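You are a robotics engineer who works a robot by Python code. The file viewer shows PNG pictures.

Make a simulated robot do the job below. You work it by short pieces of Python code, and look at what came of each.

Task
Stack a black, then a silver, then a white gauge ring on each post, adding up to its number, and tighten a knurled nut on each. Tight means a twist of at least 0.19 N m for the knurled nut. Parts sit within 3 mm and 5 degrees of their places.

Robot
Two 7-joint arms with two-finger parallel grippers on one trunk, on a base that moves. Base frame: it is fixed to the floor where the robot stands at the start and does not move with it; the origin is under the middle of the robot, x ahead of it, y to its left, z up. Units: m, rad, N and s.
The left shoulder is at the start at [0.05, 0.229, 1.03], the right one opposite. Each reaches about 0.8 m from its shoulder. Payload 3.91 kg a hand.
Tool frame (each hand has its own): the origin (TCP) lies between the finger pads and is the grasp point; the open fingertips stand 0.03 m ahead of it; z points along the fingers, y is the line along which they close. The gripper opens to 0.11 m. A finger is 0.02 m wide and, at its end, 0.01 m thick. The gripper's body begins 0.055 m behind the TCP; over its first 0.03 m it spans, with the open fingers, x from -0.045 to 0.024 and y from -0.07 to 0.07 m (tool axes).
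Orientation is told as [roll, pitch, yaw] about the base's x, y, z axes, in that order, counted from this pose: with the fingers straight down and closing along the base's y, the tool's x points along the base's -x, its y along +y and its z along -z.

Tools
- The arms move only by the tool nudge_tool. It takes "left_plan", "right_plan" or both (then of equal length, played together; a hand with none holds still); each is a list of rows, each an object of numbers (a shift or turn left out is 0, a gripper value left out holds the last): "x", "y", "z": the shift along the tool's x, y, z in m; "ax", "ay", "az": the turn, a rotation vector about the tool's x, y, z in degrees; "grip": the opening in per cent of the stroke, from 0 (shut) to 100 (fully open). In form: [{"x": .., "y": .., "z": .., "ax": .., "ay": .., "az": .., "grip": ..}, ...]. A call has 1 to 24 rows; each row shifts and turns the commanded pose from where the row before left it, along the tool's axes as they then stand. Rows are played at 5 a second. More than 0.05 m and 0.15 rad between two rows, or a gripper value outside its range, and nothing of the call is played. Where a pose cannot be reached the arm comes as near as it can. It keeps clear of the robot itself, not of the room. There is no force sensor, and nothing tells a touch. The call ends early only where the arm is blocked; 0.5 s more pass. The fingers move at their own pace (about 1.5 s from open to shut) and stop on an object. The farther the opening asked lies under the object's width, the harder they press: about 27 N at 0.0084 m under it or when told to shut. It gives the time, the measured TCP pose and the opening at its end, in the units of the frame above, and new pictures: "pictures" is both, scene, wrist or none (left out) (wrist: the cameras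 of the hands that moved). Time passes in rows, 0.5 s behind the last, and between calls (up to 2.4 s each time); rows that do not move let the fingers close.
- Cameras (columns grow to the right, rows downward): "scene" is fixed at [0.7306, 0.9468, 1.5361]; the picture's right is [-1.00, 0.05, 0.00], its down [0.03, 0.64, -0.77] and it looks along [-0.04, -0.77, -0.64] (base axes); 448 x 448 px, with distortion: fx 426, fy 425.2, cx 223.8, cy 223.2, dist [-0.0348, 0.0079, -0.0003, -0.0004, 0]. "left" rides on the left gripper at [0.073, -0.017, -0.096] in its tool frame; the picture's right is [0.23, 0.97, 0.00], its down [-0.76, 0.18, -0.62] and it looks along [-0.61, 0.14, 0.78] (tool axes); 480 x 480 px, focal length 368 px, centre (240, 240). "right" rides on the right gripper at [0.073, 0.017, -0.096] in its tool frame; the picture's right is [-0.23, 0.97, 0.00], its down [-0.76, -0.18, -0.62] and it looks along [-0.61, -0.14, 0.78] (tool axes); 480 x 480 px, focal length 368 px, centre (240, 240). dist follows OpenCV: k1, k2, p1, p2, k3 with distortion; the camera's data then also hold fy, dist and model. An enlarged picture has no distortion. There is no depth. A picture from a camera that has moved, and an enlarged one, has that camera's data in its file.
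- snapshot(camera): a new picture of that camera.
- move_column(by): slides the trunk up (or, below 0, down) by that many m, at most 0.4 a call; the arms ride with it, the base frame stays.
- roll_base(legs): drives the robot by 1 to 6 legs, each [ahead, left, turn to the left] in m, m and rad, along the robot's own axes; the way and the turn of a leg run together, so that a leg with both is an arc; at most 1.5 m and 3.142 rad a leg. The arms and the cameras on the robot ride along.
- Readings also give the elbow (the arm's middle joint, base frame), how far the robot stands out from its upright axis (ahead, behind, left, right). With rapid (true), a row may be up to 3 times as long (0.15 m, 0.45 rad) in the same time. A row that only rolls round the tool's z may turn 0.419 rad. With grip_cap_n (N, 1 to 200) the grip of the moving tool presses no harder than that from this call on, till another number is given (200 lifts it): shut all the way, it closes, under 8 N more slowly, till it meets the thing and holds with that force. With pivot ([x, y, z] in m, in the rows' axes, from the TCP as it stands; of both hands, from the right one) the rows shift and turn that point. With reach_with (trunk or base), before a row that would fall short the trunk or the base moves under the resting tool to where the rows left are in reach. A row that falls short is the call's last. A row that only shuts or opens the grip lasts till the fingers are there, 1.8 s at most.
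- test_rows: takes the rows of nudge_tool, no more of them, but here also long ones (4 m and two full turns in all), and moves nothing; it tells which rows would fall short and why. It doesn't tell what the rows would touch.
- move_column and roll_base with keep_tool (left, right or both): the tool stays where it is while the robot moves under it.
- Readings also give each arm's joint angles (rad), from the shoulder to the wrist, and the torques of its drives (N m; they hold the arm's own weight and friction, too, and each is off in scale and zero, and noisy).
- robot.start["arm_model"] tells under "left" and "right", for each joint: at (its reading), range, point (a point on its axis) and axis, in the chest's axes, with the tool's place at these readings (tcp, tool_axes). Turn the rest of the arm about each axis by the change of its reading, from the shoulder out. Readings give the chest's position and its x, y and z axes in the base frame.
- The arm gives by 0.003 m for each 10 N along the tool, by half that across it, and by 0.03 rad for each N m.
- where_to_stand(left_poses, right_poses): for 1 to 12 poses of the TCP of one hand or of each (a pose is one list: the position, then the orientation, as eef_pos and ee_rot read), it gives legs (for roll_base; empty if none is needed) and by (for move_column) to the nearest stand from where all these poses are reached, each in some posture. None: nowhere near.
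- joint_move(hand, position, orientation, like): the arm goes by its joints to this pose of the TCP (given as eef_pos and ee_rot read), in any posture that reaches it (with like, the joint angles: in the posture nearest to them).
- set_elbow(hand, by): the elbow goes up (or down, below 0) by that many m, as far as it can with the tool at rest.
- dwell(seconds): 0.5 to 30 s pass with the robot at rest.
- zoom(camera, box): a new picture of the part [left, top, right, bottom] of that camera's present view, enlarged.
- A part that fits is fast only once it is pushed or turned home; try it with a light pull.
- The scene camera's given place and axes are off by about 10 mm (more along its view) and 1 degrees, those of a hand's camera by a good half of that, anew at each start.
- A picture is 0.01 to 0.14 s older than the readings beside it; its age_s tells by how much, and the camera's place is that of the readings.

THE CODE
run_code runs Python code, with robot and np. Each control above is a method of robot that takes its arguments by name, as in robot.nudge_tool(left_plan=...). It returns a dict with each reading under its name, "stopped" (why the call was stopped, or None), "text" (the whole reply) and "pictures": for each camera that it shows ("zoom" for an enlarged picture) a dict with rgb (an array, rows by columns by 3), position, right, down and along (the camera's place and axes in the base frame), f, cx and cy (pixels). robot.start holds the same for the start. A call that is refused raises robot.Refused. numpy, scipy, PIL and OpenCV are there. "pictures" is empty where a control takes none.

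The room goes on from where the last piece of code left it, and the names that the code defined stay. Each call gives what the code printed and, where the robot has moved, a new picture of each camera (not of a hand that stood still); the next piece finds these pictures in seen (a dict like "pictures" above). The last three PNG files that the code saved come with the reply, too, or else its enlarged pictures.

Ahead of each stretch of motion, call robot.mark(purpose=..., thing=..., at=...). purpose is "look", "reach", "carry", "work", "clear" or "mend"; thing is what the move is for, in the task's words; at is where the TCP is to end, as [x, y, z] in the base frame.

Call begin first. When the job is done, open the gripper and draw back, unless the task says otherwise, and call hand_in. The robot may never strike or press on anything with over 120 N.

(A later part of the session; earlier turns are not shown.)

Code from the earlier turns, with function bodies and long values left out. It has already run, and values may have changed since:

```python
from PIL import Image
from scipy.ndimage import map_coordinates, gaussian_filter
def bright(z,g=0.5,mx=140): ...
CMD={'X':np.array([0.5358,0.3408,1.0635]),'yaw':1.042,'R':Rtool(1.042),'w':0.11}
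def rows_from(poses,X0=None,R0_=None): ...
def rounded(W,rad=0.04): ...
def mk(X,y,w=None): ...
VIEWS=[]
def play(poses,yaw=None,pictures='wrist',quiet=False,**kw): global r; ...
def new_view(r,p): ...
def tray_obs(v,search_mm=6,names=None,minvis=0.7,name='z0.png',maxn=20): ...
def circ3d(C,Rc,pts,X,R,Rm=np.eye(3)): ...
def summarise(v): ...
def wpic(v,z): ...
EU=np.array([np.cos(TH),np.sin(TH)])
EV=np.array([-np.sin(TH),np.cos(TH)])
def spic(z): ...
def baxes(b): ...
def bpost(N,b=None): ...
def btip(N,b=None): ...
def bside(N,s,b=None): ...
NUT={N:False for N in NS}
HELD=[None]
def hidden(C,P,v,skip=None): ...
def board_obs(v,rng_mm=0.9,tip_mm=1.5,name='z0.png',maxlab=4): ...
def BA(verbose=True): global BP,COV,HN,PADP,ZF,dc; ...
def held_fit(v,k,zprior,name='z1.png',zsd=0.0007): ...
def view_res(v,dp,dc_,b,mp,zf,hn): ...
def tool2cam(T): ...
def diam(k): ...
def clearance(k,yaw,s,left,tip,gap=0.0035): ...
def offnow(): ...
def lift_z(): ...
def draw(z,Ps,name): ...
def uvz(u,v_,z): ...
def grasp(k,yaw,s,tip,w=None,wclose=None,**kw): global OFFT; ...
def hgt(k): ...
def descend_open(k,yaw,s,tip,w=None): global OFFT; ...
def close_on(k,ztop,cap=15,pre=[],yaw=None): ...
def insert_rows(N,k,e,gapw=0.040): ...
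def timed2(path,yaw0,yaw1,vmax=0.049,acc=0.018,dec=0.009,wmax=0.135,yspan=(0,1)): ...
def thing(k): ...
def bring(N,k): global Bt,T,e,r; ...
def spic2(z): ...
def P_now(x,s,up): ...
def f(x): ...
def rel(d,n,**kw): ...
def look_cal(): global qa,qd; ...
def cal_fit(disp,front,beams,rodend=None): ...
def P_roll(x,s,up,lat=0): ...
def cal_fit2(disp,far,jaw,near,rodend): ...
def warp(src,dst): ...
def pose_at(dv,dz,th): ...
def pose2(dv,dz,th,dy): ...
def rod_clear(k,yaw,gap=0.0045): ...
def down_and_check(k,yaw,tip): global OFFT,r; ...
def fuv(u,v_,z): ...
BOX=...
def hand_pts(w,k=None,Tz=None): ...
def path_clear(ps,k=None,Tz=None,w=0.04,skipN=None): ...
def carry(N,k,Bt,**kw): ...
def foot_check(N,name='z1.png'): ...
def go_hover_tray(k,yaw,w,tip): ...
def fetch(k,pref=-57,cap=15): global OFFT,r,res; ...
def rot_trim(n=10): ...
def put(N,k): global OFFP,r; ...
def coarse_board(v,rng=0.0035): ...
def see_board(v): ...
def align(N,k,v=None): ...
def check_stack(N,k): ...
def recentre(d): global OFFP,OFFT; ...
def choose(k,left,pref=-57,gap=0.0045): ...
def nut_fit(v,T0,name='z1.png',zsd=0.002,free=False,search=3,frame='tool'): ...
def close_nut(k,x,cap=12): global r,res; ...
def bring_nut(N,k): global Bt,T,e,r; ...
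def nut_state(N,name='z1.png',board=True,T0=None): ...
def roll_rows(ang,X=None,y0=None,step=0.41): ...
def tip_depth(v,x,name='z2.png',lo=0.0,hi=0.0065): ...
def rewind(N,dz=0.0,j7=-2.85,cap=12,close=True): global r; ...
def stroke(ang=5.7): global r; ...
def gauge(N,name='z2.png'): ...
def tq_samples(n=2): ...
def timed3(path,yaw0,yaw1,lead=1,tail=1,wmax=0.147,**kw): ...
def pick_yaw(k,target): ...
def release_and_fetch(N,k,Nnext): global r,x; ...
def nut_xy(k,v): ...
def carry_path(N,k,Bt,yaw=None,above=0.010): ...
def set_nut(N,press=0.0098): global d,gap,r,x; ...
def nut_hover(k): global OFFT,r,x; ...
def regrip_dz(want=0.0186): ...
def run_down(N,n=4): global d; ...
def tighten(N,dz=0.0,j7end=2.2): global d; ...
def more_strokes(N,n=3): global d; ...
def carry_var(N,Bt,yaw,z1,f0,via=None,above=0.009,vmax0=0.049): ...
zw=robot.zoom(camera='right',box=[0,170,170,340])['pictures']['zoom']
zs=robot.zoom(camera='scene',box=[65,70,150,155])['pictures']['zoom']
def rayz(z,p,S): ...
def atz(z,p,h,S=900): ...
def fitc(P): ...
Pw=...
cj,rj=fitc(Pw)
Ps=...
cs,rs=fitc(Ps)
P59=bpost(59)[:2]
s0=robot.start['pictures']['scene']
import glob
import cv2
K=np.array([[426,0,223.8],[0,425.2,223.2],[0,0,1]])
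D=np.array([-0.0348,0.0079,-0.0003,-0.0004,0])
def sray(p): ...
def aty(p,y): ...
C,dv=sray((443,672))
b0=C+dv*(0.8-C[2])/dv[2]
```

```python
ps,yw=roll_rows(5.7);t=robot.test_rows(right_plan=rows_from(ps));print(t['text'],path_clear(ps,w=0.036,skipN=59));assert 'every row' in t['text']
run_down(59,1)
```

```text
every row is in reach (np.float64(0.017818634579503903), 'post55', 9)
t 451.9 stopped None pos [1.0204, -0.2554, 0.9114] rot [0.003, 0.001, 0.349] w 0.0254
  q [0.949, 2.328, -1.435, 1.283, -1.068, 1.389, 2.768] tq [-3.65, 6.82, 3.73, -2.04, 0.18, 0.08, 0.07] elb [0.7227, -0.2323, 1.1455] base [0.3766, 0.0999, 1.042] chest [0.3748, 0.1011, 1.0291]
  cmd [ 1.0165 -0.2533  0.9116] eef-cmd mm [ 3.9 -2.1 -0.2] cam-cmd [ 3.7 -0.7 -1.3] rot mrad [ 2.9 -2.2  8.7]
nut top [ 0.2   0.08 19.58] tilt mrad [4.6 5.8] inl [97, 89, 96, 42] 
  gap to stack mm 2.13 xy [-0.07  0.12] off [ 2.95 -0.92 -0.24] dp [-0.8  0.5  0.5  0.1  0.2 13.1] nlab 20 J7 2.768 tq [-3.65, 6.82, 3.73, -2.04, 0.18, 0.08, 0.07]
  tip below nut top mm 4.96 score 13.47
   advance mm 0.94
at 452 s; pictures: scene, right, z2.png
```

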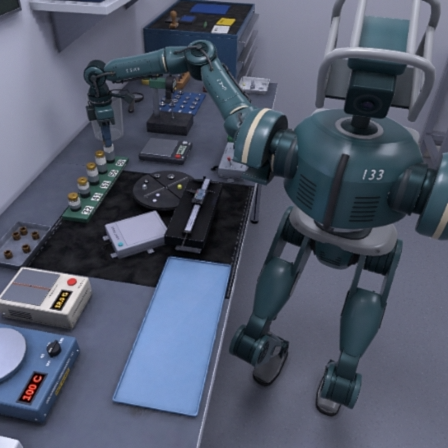

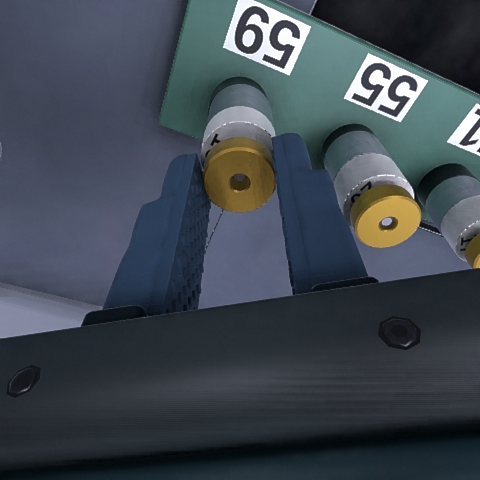

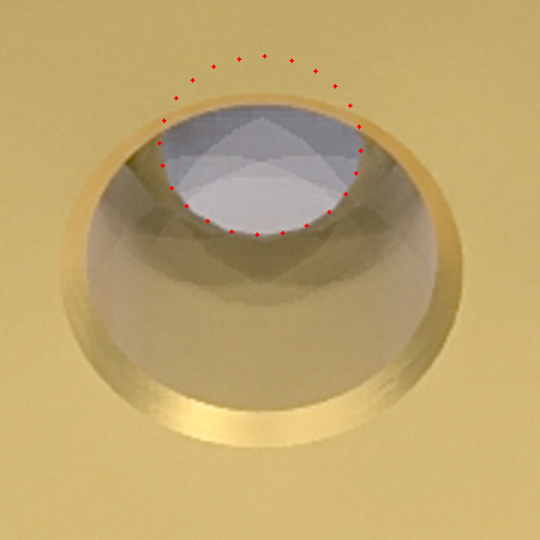

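```python
OZF=-0.0017
more_strokes(59)
```

```text
dz mm 0.48
t 456.9 stopped None pos [1.0206, -0.2553, 0.911] rot [-0.001, 0.002, -0.248] w 0.0253
  q [1.381, 2.276, -1.365, 1.286, -1.468, 1.665, -2.826] tq [-4.06, 1.79, 5.8, -0.48, 0.32, 0.07, 0.0] elb [0.721, -0.2539, 1.0721] base [0.3766, 0.0999, 1.042] chest [0.376, 0.1012, 1.0324]
  cmd [ 1.0165 -0.2533  0.9121] eef-cmd mm [ 4.1 -2.  -1.1] cam-cmd [ 3.3 -1.2 -1.6] rot mrad [ 0.6 -0.8 14.2]
t 460.4 stopped None pos [1.0193, -0.254, 0.9101] rot [0.001, 0.001, 0.374] w 0.0254
  q [0.958, 2.327, -1.436, 1.288, -1.079, 1.389, 2.749] tq [-4.06, 7.64, 5.81, -3.28, 0.23, 0.04, 0.08] elb [0.7241, -0.2311, 1.1454] base [0.3766, 0.1, 1.042] chest [0.3769, 0.1012, 1.03]
  cmd [ 1.0165 -0.2533  0.9121] eef-cmd mm [ 2.8 -0.7 -2. ] cam-cmd [ 3.  -1.2 -1.9] rot mrad [ 1.4 -1.4 12.4]
nut top [ 0.37  0.07 19.15] tilt mrad [1.8 2.5] inl [97, 86, 100, 40] 
  gap to stack mm 1.2 xy [-0.1   0.06] off [ 3.08 -0.88 -2.1 ] dp [ 0.2  0.1 -0.2 -0.1 -0.   0.6] nlab 20 J7 2.749 tq [-4.06, 7.64, 5.81, -3.28, 0.23, 0.04, 0.08]
  tip below nut top mm 4.08 score 15.81
   advance mm 0.88
   dz mm -0.94
t 465.3 stopped None pos [1.0191, -0.254, 0.9098] rot [0.004, 0.004, -0.247] w 0.0254
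  q [1.379, 2.278, -1.367, 1.285, -1.463, 1.663, -2.829] tq [-4.49, 1.69, 5.79, -0.3, 0.28, 0.03, 0.01] elb [0.7213, -0.2565, 1.0706] base [0.3766, 0.0999, 1.042] chest [0.3759, 0.0999, 1.0309]
  cmd [ 1.0165 -0.2533  0.9111] eef-cmd mm [ 2.6 -0.7 -1.3] cam-cmd [ 2.8 -1.1 -1.4] rot mrad [ 2.8  2.1 14.7]
t 468.7 stopped None pos [1.0188, -0.2559, 0.9101] rot [0.0, 0.002, 0.371] w 0.0254
  q [0.967, 2.327, -1.433, 1.288, -1.089, 1.395, 2.758] tq [-3.6, 7.29, 6.13, -3.06, 0.49, -0.06, 0.03] elb [0.7247, -0.2326, 1.1448] base [0.3766, 0.1, 1.042] chest [0.3755, 0.102, 1.0281]
  cmd [ 1.0165 -0.2533  0.9111] eef-cmd mm [ 2.3 -2.6 -1. ] cam-cmd [ 3.2 -0.6 -2.8] rot mrad [-0.1 -0.1 10.2]
nut top [ 0.12  0.04 18.91] tilt mrad [0.7 1.7] inl [100, 91, 92, 40] 
  gap to stack mm 0.31 xy [-0.07  0.  ] off [ 2.88 -1.01 -2.3 ] dp [ 0.2  0.6 -0.4 -0.2 -0.   8.8] nlab 20 J7 2.758 tq [-3.6, 7.29, 6.13, -3.06, 0.49, -0.06, 0.03]
  tip below nut top mm 3.2 score 19.23
   advance mm 0.88
   dz mm -0.91
t 473.7 stopped None pos [1.0187, -0.2557, 0.9103] rot [-0.003, 0.005, -0.245] w 0.0253
  q [1.346, 2.281, -1.358, 1.286, -1.442, 1.655, -2.829] tq [-4.61, 1.92, 5.88, -0.47, 0.32, 0.01, -0.01] elb [0.7184, -0.2531, 1.0724] base [0.3766, 0.0999, 1.042] chest [0.3761, 0.1002, 1.0272]
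  cmd [ 1.0165 -0.2533  0.9102] eef-cmd mm [ 2.2 -2.4  0.1] cam-cmd [ 2.3 -0.5 -0.9] rot mrad [-2.2  2.8 17. ]
t 477.2 stopped None pos [1.0185, -0.2548, 0.9089] rot [0.001, 0.005, 0.37] w 0.0253
  q [0.991, 2.323, -1.429, 1.29, -1.115, 1.412, 2.768] tq [-3.77, 5.9, 6.32, -2.2, 0.74, -0.12, 0.05] elb [0.7254, -0.2354, 1.1394] base [0.3766, 0.0999, 1.042] chest [0.376, 0.101, 1.0293]
  cmd [ 1.0165 -0.2533  0.9102] eef-cmd mm [ 2.  -1.5 -1.3] cam-cmd [ 2.8 -1.3 -3.4] rot mrad [-2.7  3.4 10.1]
nut top [-0.05  0.03 19.06] tilt mrad [ 0.7 -1. ] inl [101, 92, 93, 42] 
  gap to stack mm -0.5 xy [0.01 0.1 ] off [ 2.86 -0.95 -2.09] dp [ 0.5  0.5  0.2  0.1 -0.1  0.3] nlab 20 J7 2.768 tq [-3.77, 5.9, 6.32, -2.2, 0.74, -0.12, 0.05]
  tip below nut top mm 2.28 score 22.06
   advance mm 0.92
at 477 s; pictures: scene, right, z2.png
```

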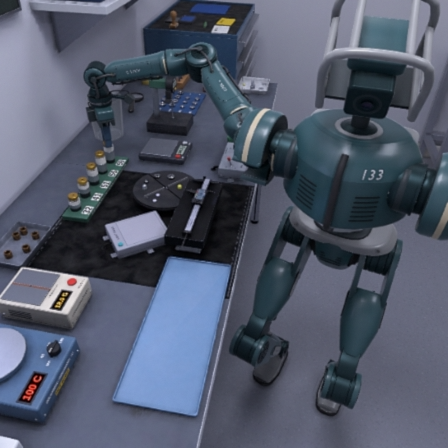

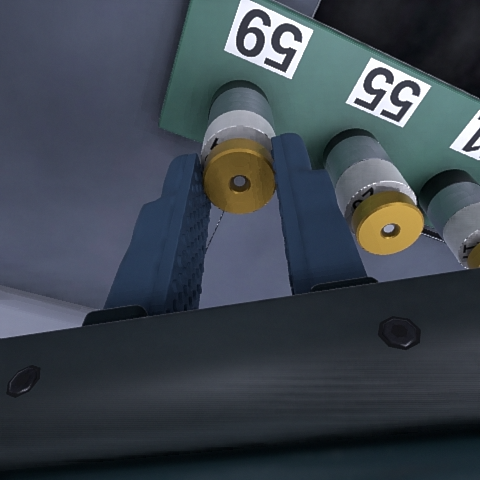

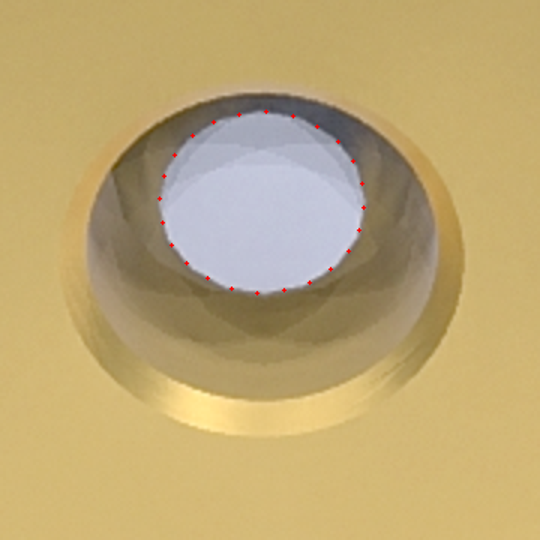

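```python
tighten(59,dz=-0.0007,j7end=2.6)
```

```text
last stroke 3.73
t 480.7 stopped None pos [1.0197, -0.2532, 0.9088] rot [-0.004, -0.001, -2.016] w 0.0246
  q [1.295, 2.285, -1.374, 1.285, -1.395, 1.613, -1.066] tq [-4.54, 2.47, 5.63, -1.15, 0.29, 0.08, 0.04] elb [0.7199, -0.251, 1.084] base [0.3766, 0.0999, 1.042] chest [0.3757, 0.1013, 1.0295]
  cmd [ 1.0165 -0.2533  0.9095] eef-cmd mm [ 3.2  0.1 -0.7] cam-cmd [ 2.4 -0.6 -0.5] rot mrad [-1.   5.4 12. ]
t 483.2 stopped None pos [1.0201, -0.2553, 0.9101] rot [0.001, 0.0, 0.551] w 0.0246
  q [1.031, 2.318, -1.428, 1.288, -1.147, 1.428, 2.597] tq [-4.24, 5.63, 5.34, -2.19, 0.54, 0.39, 0.24] elb [0.723, -0.2377, 1.1346] base [0.3766, 0.0999, 1.042] chest [0.375, 0.1009, 1.0314]
  cmd [ 1.0165 -0.2533  0.9095] eef-cmd mm [ 3.6 -2.   0.6] cam-cmd [ 4.7 -1.1 -1.9] rot mrad [ 3.3 -1.9 20.1]
nut top [ 0.65  0.07 19.67] tilt mrad [3.4 5.5] inl [96, 77, 87, 39] 
  gap to stack mm -0.79 xy [-0.01  0.07] off [ 3.38 -0.8  -1.08] dp [-0.7  0.7 -0.4  0.1  0.1  0.9] nlab 24 J7 2.597 tq [-4.24, 5.63, 5.34, -2.19, 0.54, 0.39, 0.24]
  tip below nut top mm 1.86 score 23.12
   advance mm 0.42 slip rad 1.09
at 483 s; pictures: scene, right, z2.png
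```

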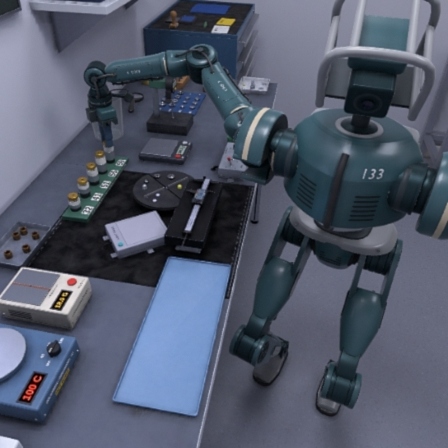

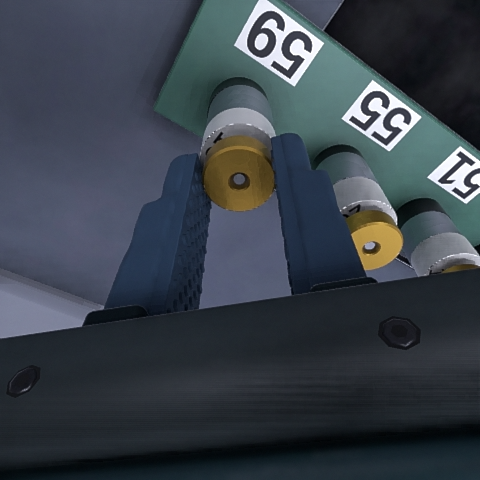

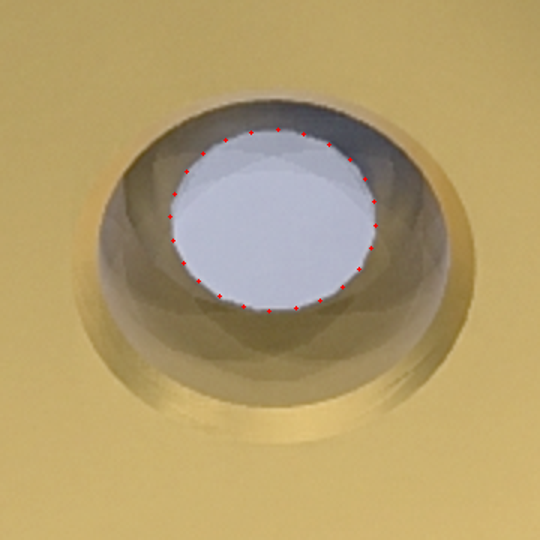

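```python
X0=CMD['X'].copy();X2=np.r_[X0[:2]-0.075*EU+0.06*EV,1.04]
X,y=timed2(rounded([X0,np.r_[X0[:2],1.02],X2],[0.06]),CMD['yaw'],CMD['yaw'])
ws=[None if p[2]<X0[2]+0.02 else 0.08 for p in X];ps=mk(X,y,ws)
NUT[59]=True;print(len(ps),path_clear(ps,w=0.035,skipN=59),path_clear(ps[2:],w=0.08,skipN=59))
t=robot.test_rows(right_plan=rows_from(ps));assert 'every row' in t['text'],t['text']
robot.mark(purpose='clear',thing='knurled nut',at=[float(a) for a in X2])
x=np.r_[HELD[0][1],0,0];HELD[0]=None
r=play([(X0,CMD['R'],0.035)],quiet=True)
v=new_view(r,r['pictures']['right']);x,_=nut_fit(v,x[:3],name=None);tip_depth(v,x,None);VIEWS.pop()
r=play(ps,y[-1]);assert not r['stopped']
zs=robot.zoom(camera='scene',box=[45,125,145,225])['pictures']['zoom'];Image.fromarray(bright(zs,1.0,120)).resize((900,900),Image.BICUBIC).save('s1.png')
sn=robot.snapshot(camera='scene')['pictures']['scene']['rgb']
Image.fromarray(np.hstack([robot.start['pictures']['scene']['rgb'],sn])).resize((1792,896),Image.BICUBIC).save('s2.png')
```

```text
8 (np.float64(0.023741110928931664), 'post55', 0) (np.float64(0.02051944218489489), 'post55', 0)
nut top [ 0.71 -0.19 19.69] tilt mrad [2.2 3.2] inl [117, 107, 86, 45] 
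  tip below nut top mm 1.86 score 23.67
t 485.6 stopped None pos [0.9583, -0.1794, 1.0394] rot [0.0, 0.0, 0.542] w 0.0803
  q [0.876, 2.564, -1.065, 1.564, -1.004, 1.642, 2.81] tq [-3.19, 6.15, 5.14, -3.45, 0.32, 0.1, -0.01] elb [0.6659, -0.2261, 1.1989] base [0.3766, 0.0999, 1.042] chest [0.3761, 0.1008, 1.0296]
  cmd [ 0.9563 -0.1785  1.04  ] eef-cmd mm [ 2.  -0.9 -0.6] cam-cmd [ 1.5 -1.4 -1.4] rot mrad [-0.6 -1.2 13.4]
at 486 s; pictures: scene, right, s1.png, s2.png
```

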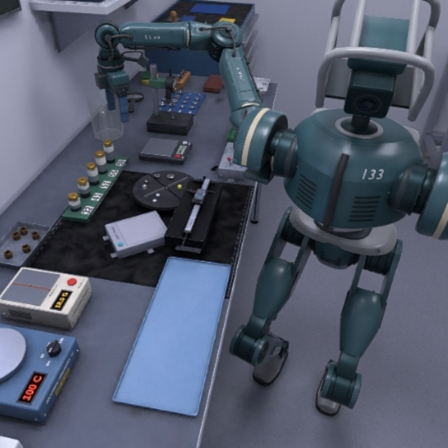

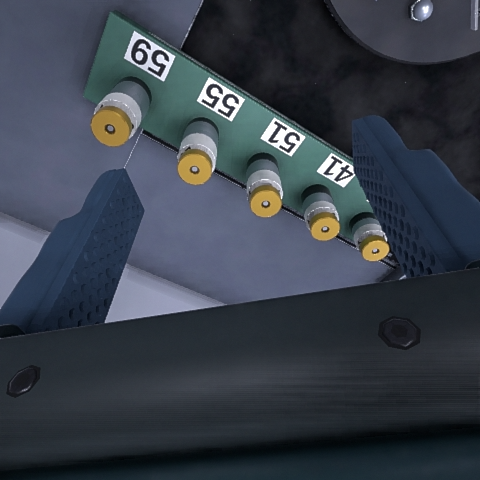

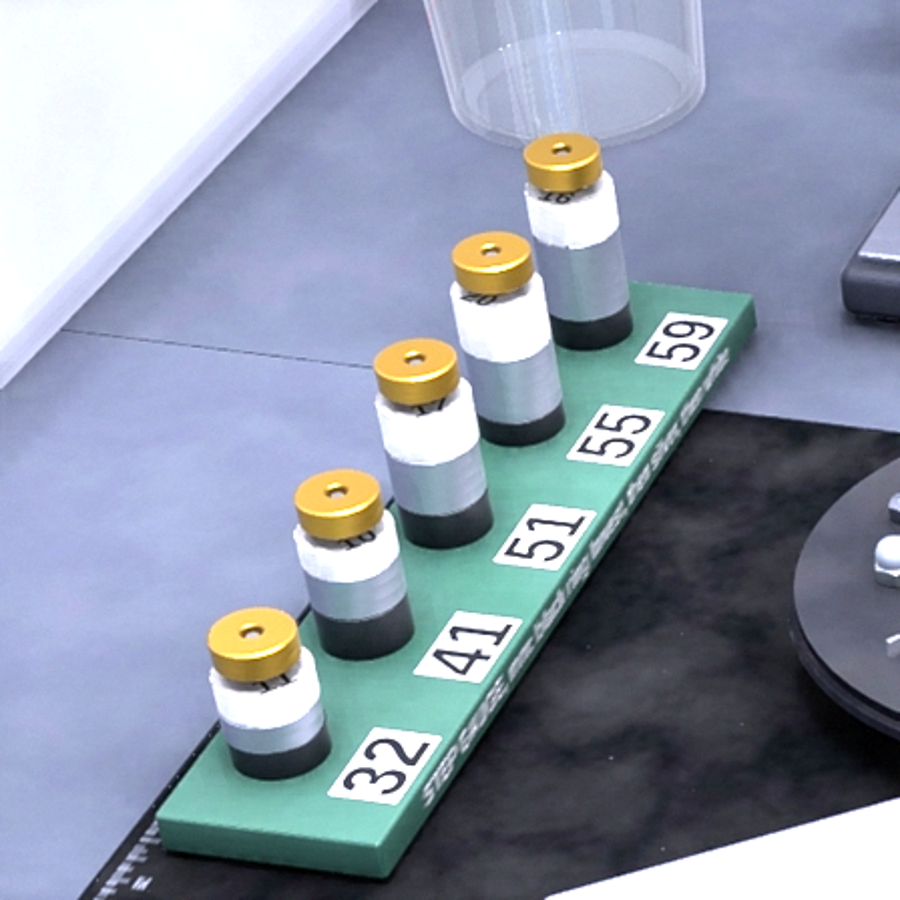

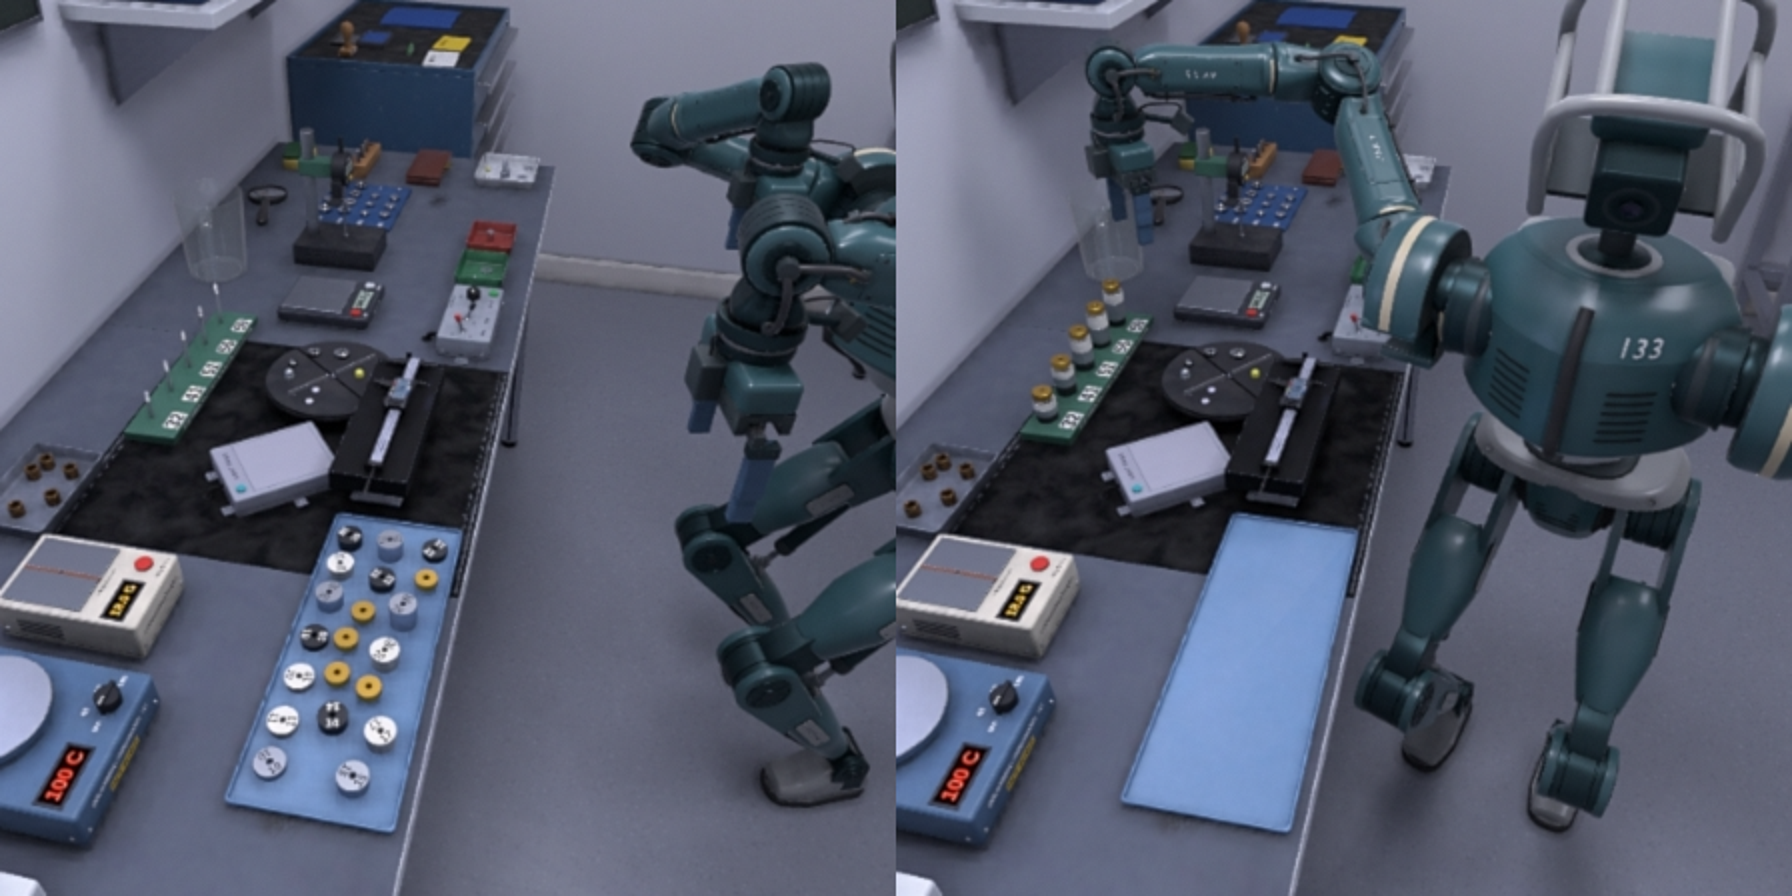

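```python
a=robot.start['pictures']['scene']['rgb'].astype(float);b=np.mean([robot.snapshot(camera='scene')['pictures']['scene']['rgb'].astype(float) for _ in range(3)],0)
b*=np.median(a[330:440,10:110])/np.median(b[330:440,10:110])
df=gaussian_filter(np.abs(a-b).max(2),0.6)
Image.fromarray(np.clip(df*4,0,255).astype(np.uint8)[40:440,0:300]).resize((825,1100),Image.BICUBIC).save('s1.png')
zw=robot.zoom(camera='right',box=[80,0,400,320])['pictures']['zoom'];Image.fromarray(bright(zw,0.8,120)).resize((900,900),Image.BICUBIC).save('s2.png')
print(r['right_gripper_width'],r.get('left_gripper_width'),r.get('left_eef_pos'))
```

```text
0.0803 0.1101 [0.2716, 0.6859, 1.0723]
at 486 s; pictures: s1.png, s2.png
```

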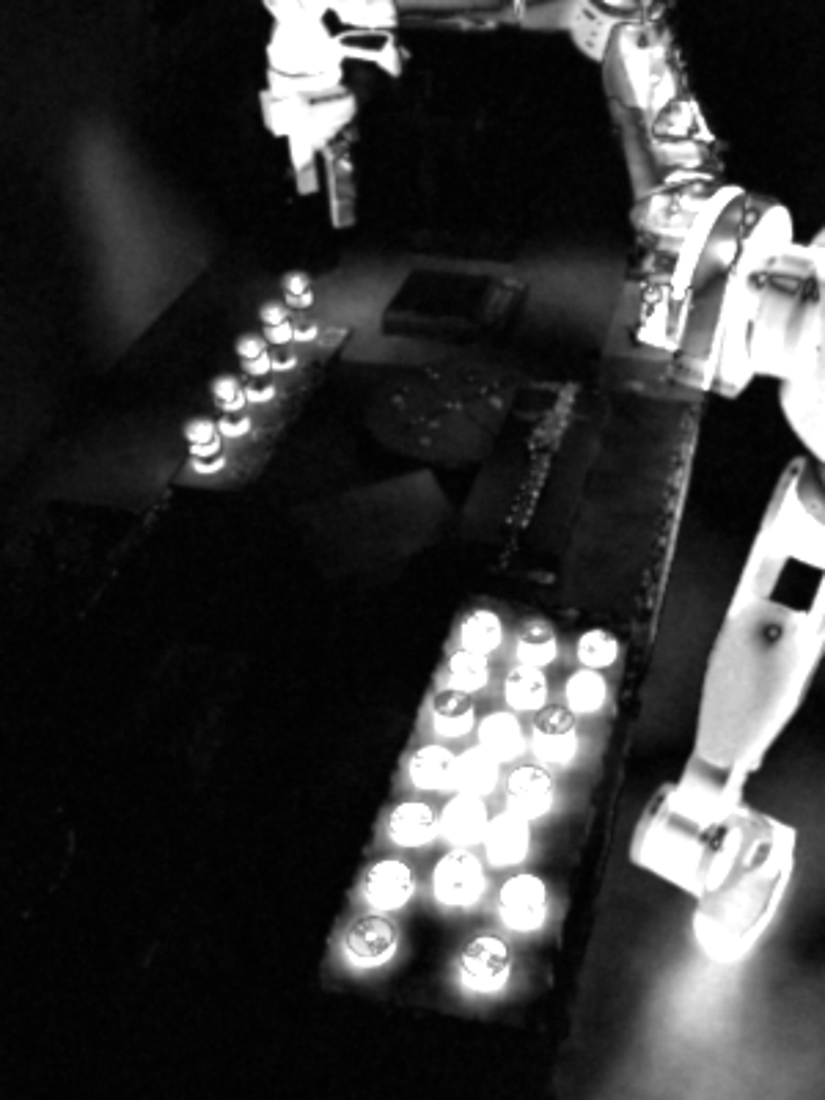

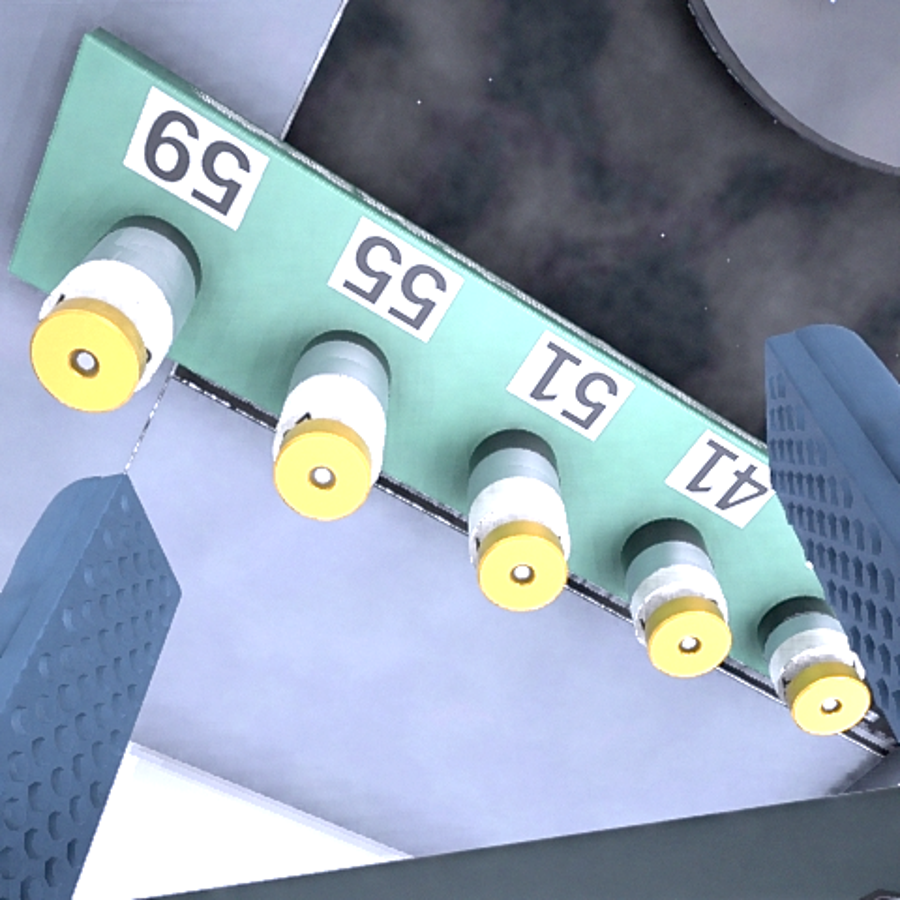

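Request:
hand_in()

```text
Handed in.
```

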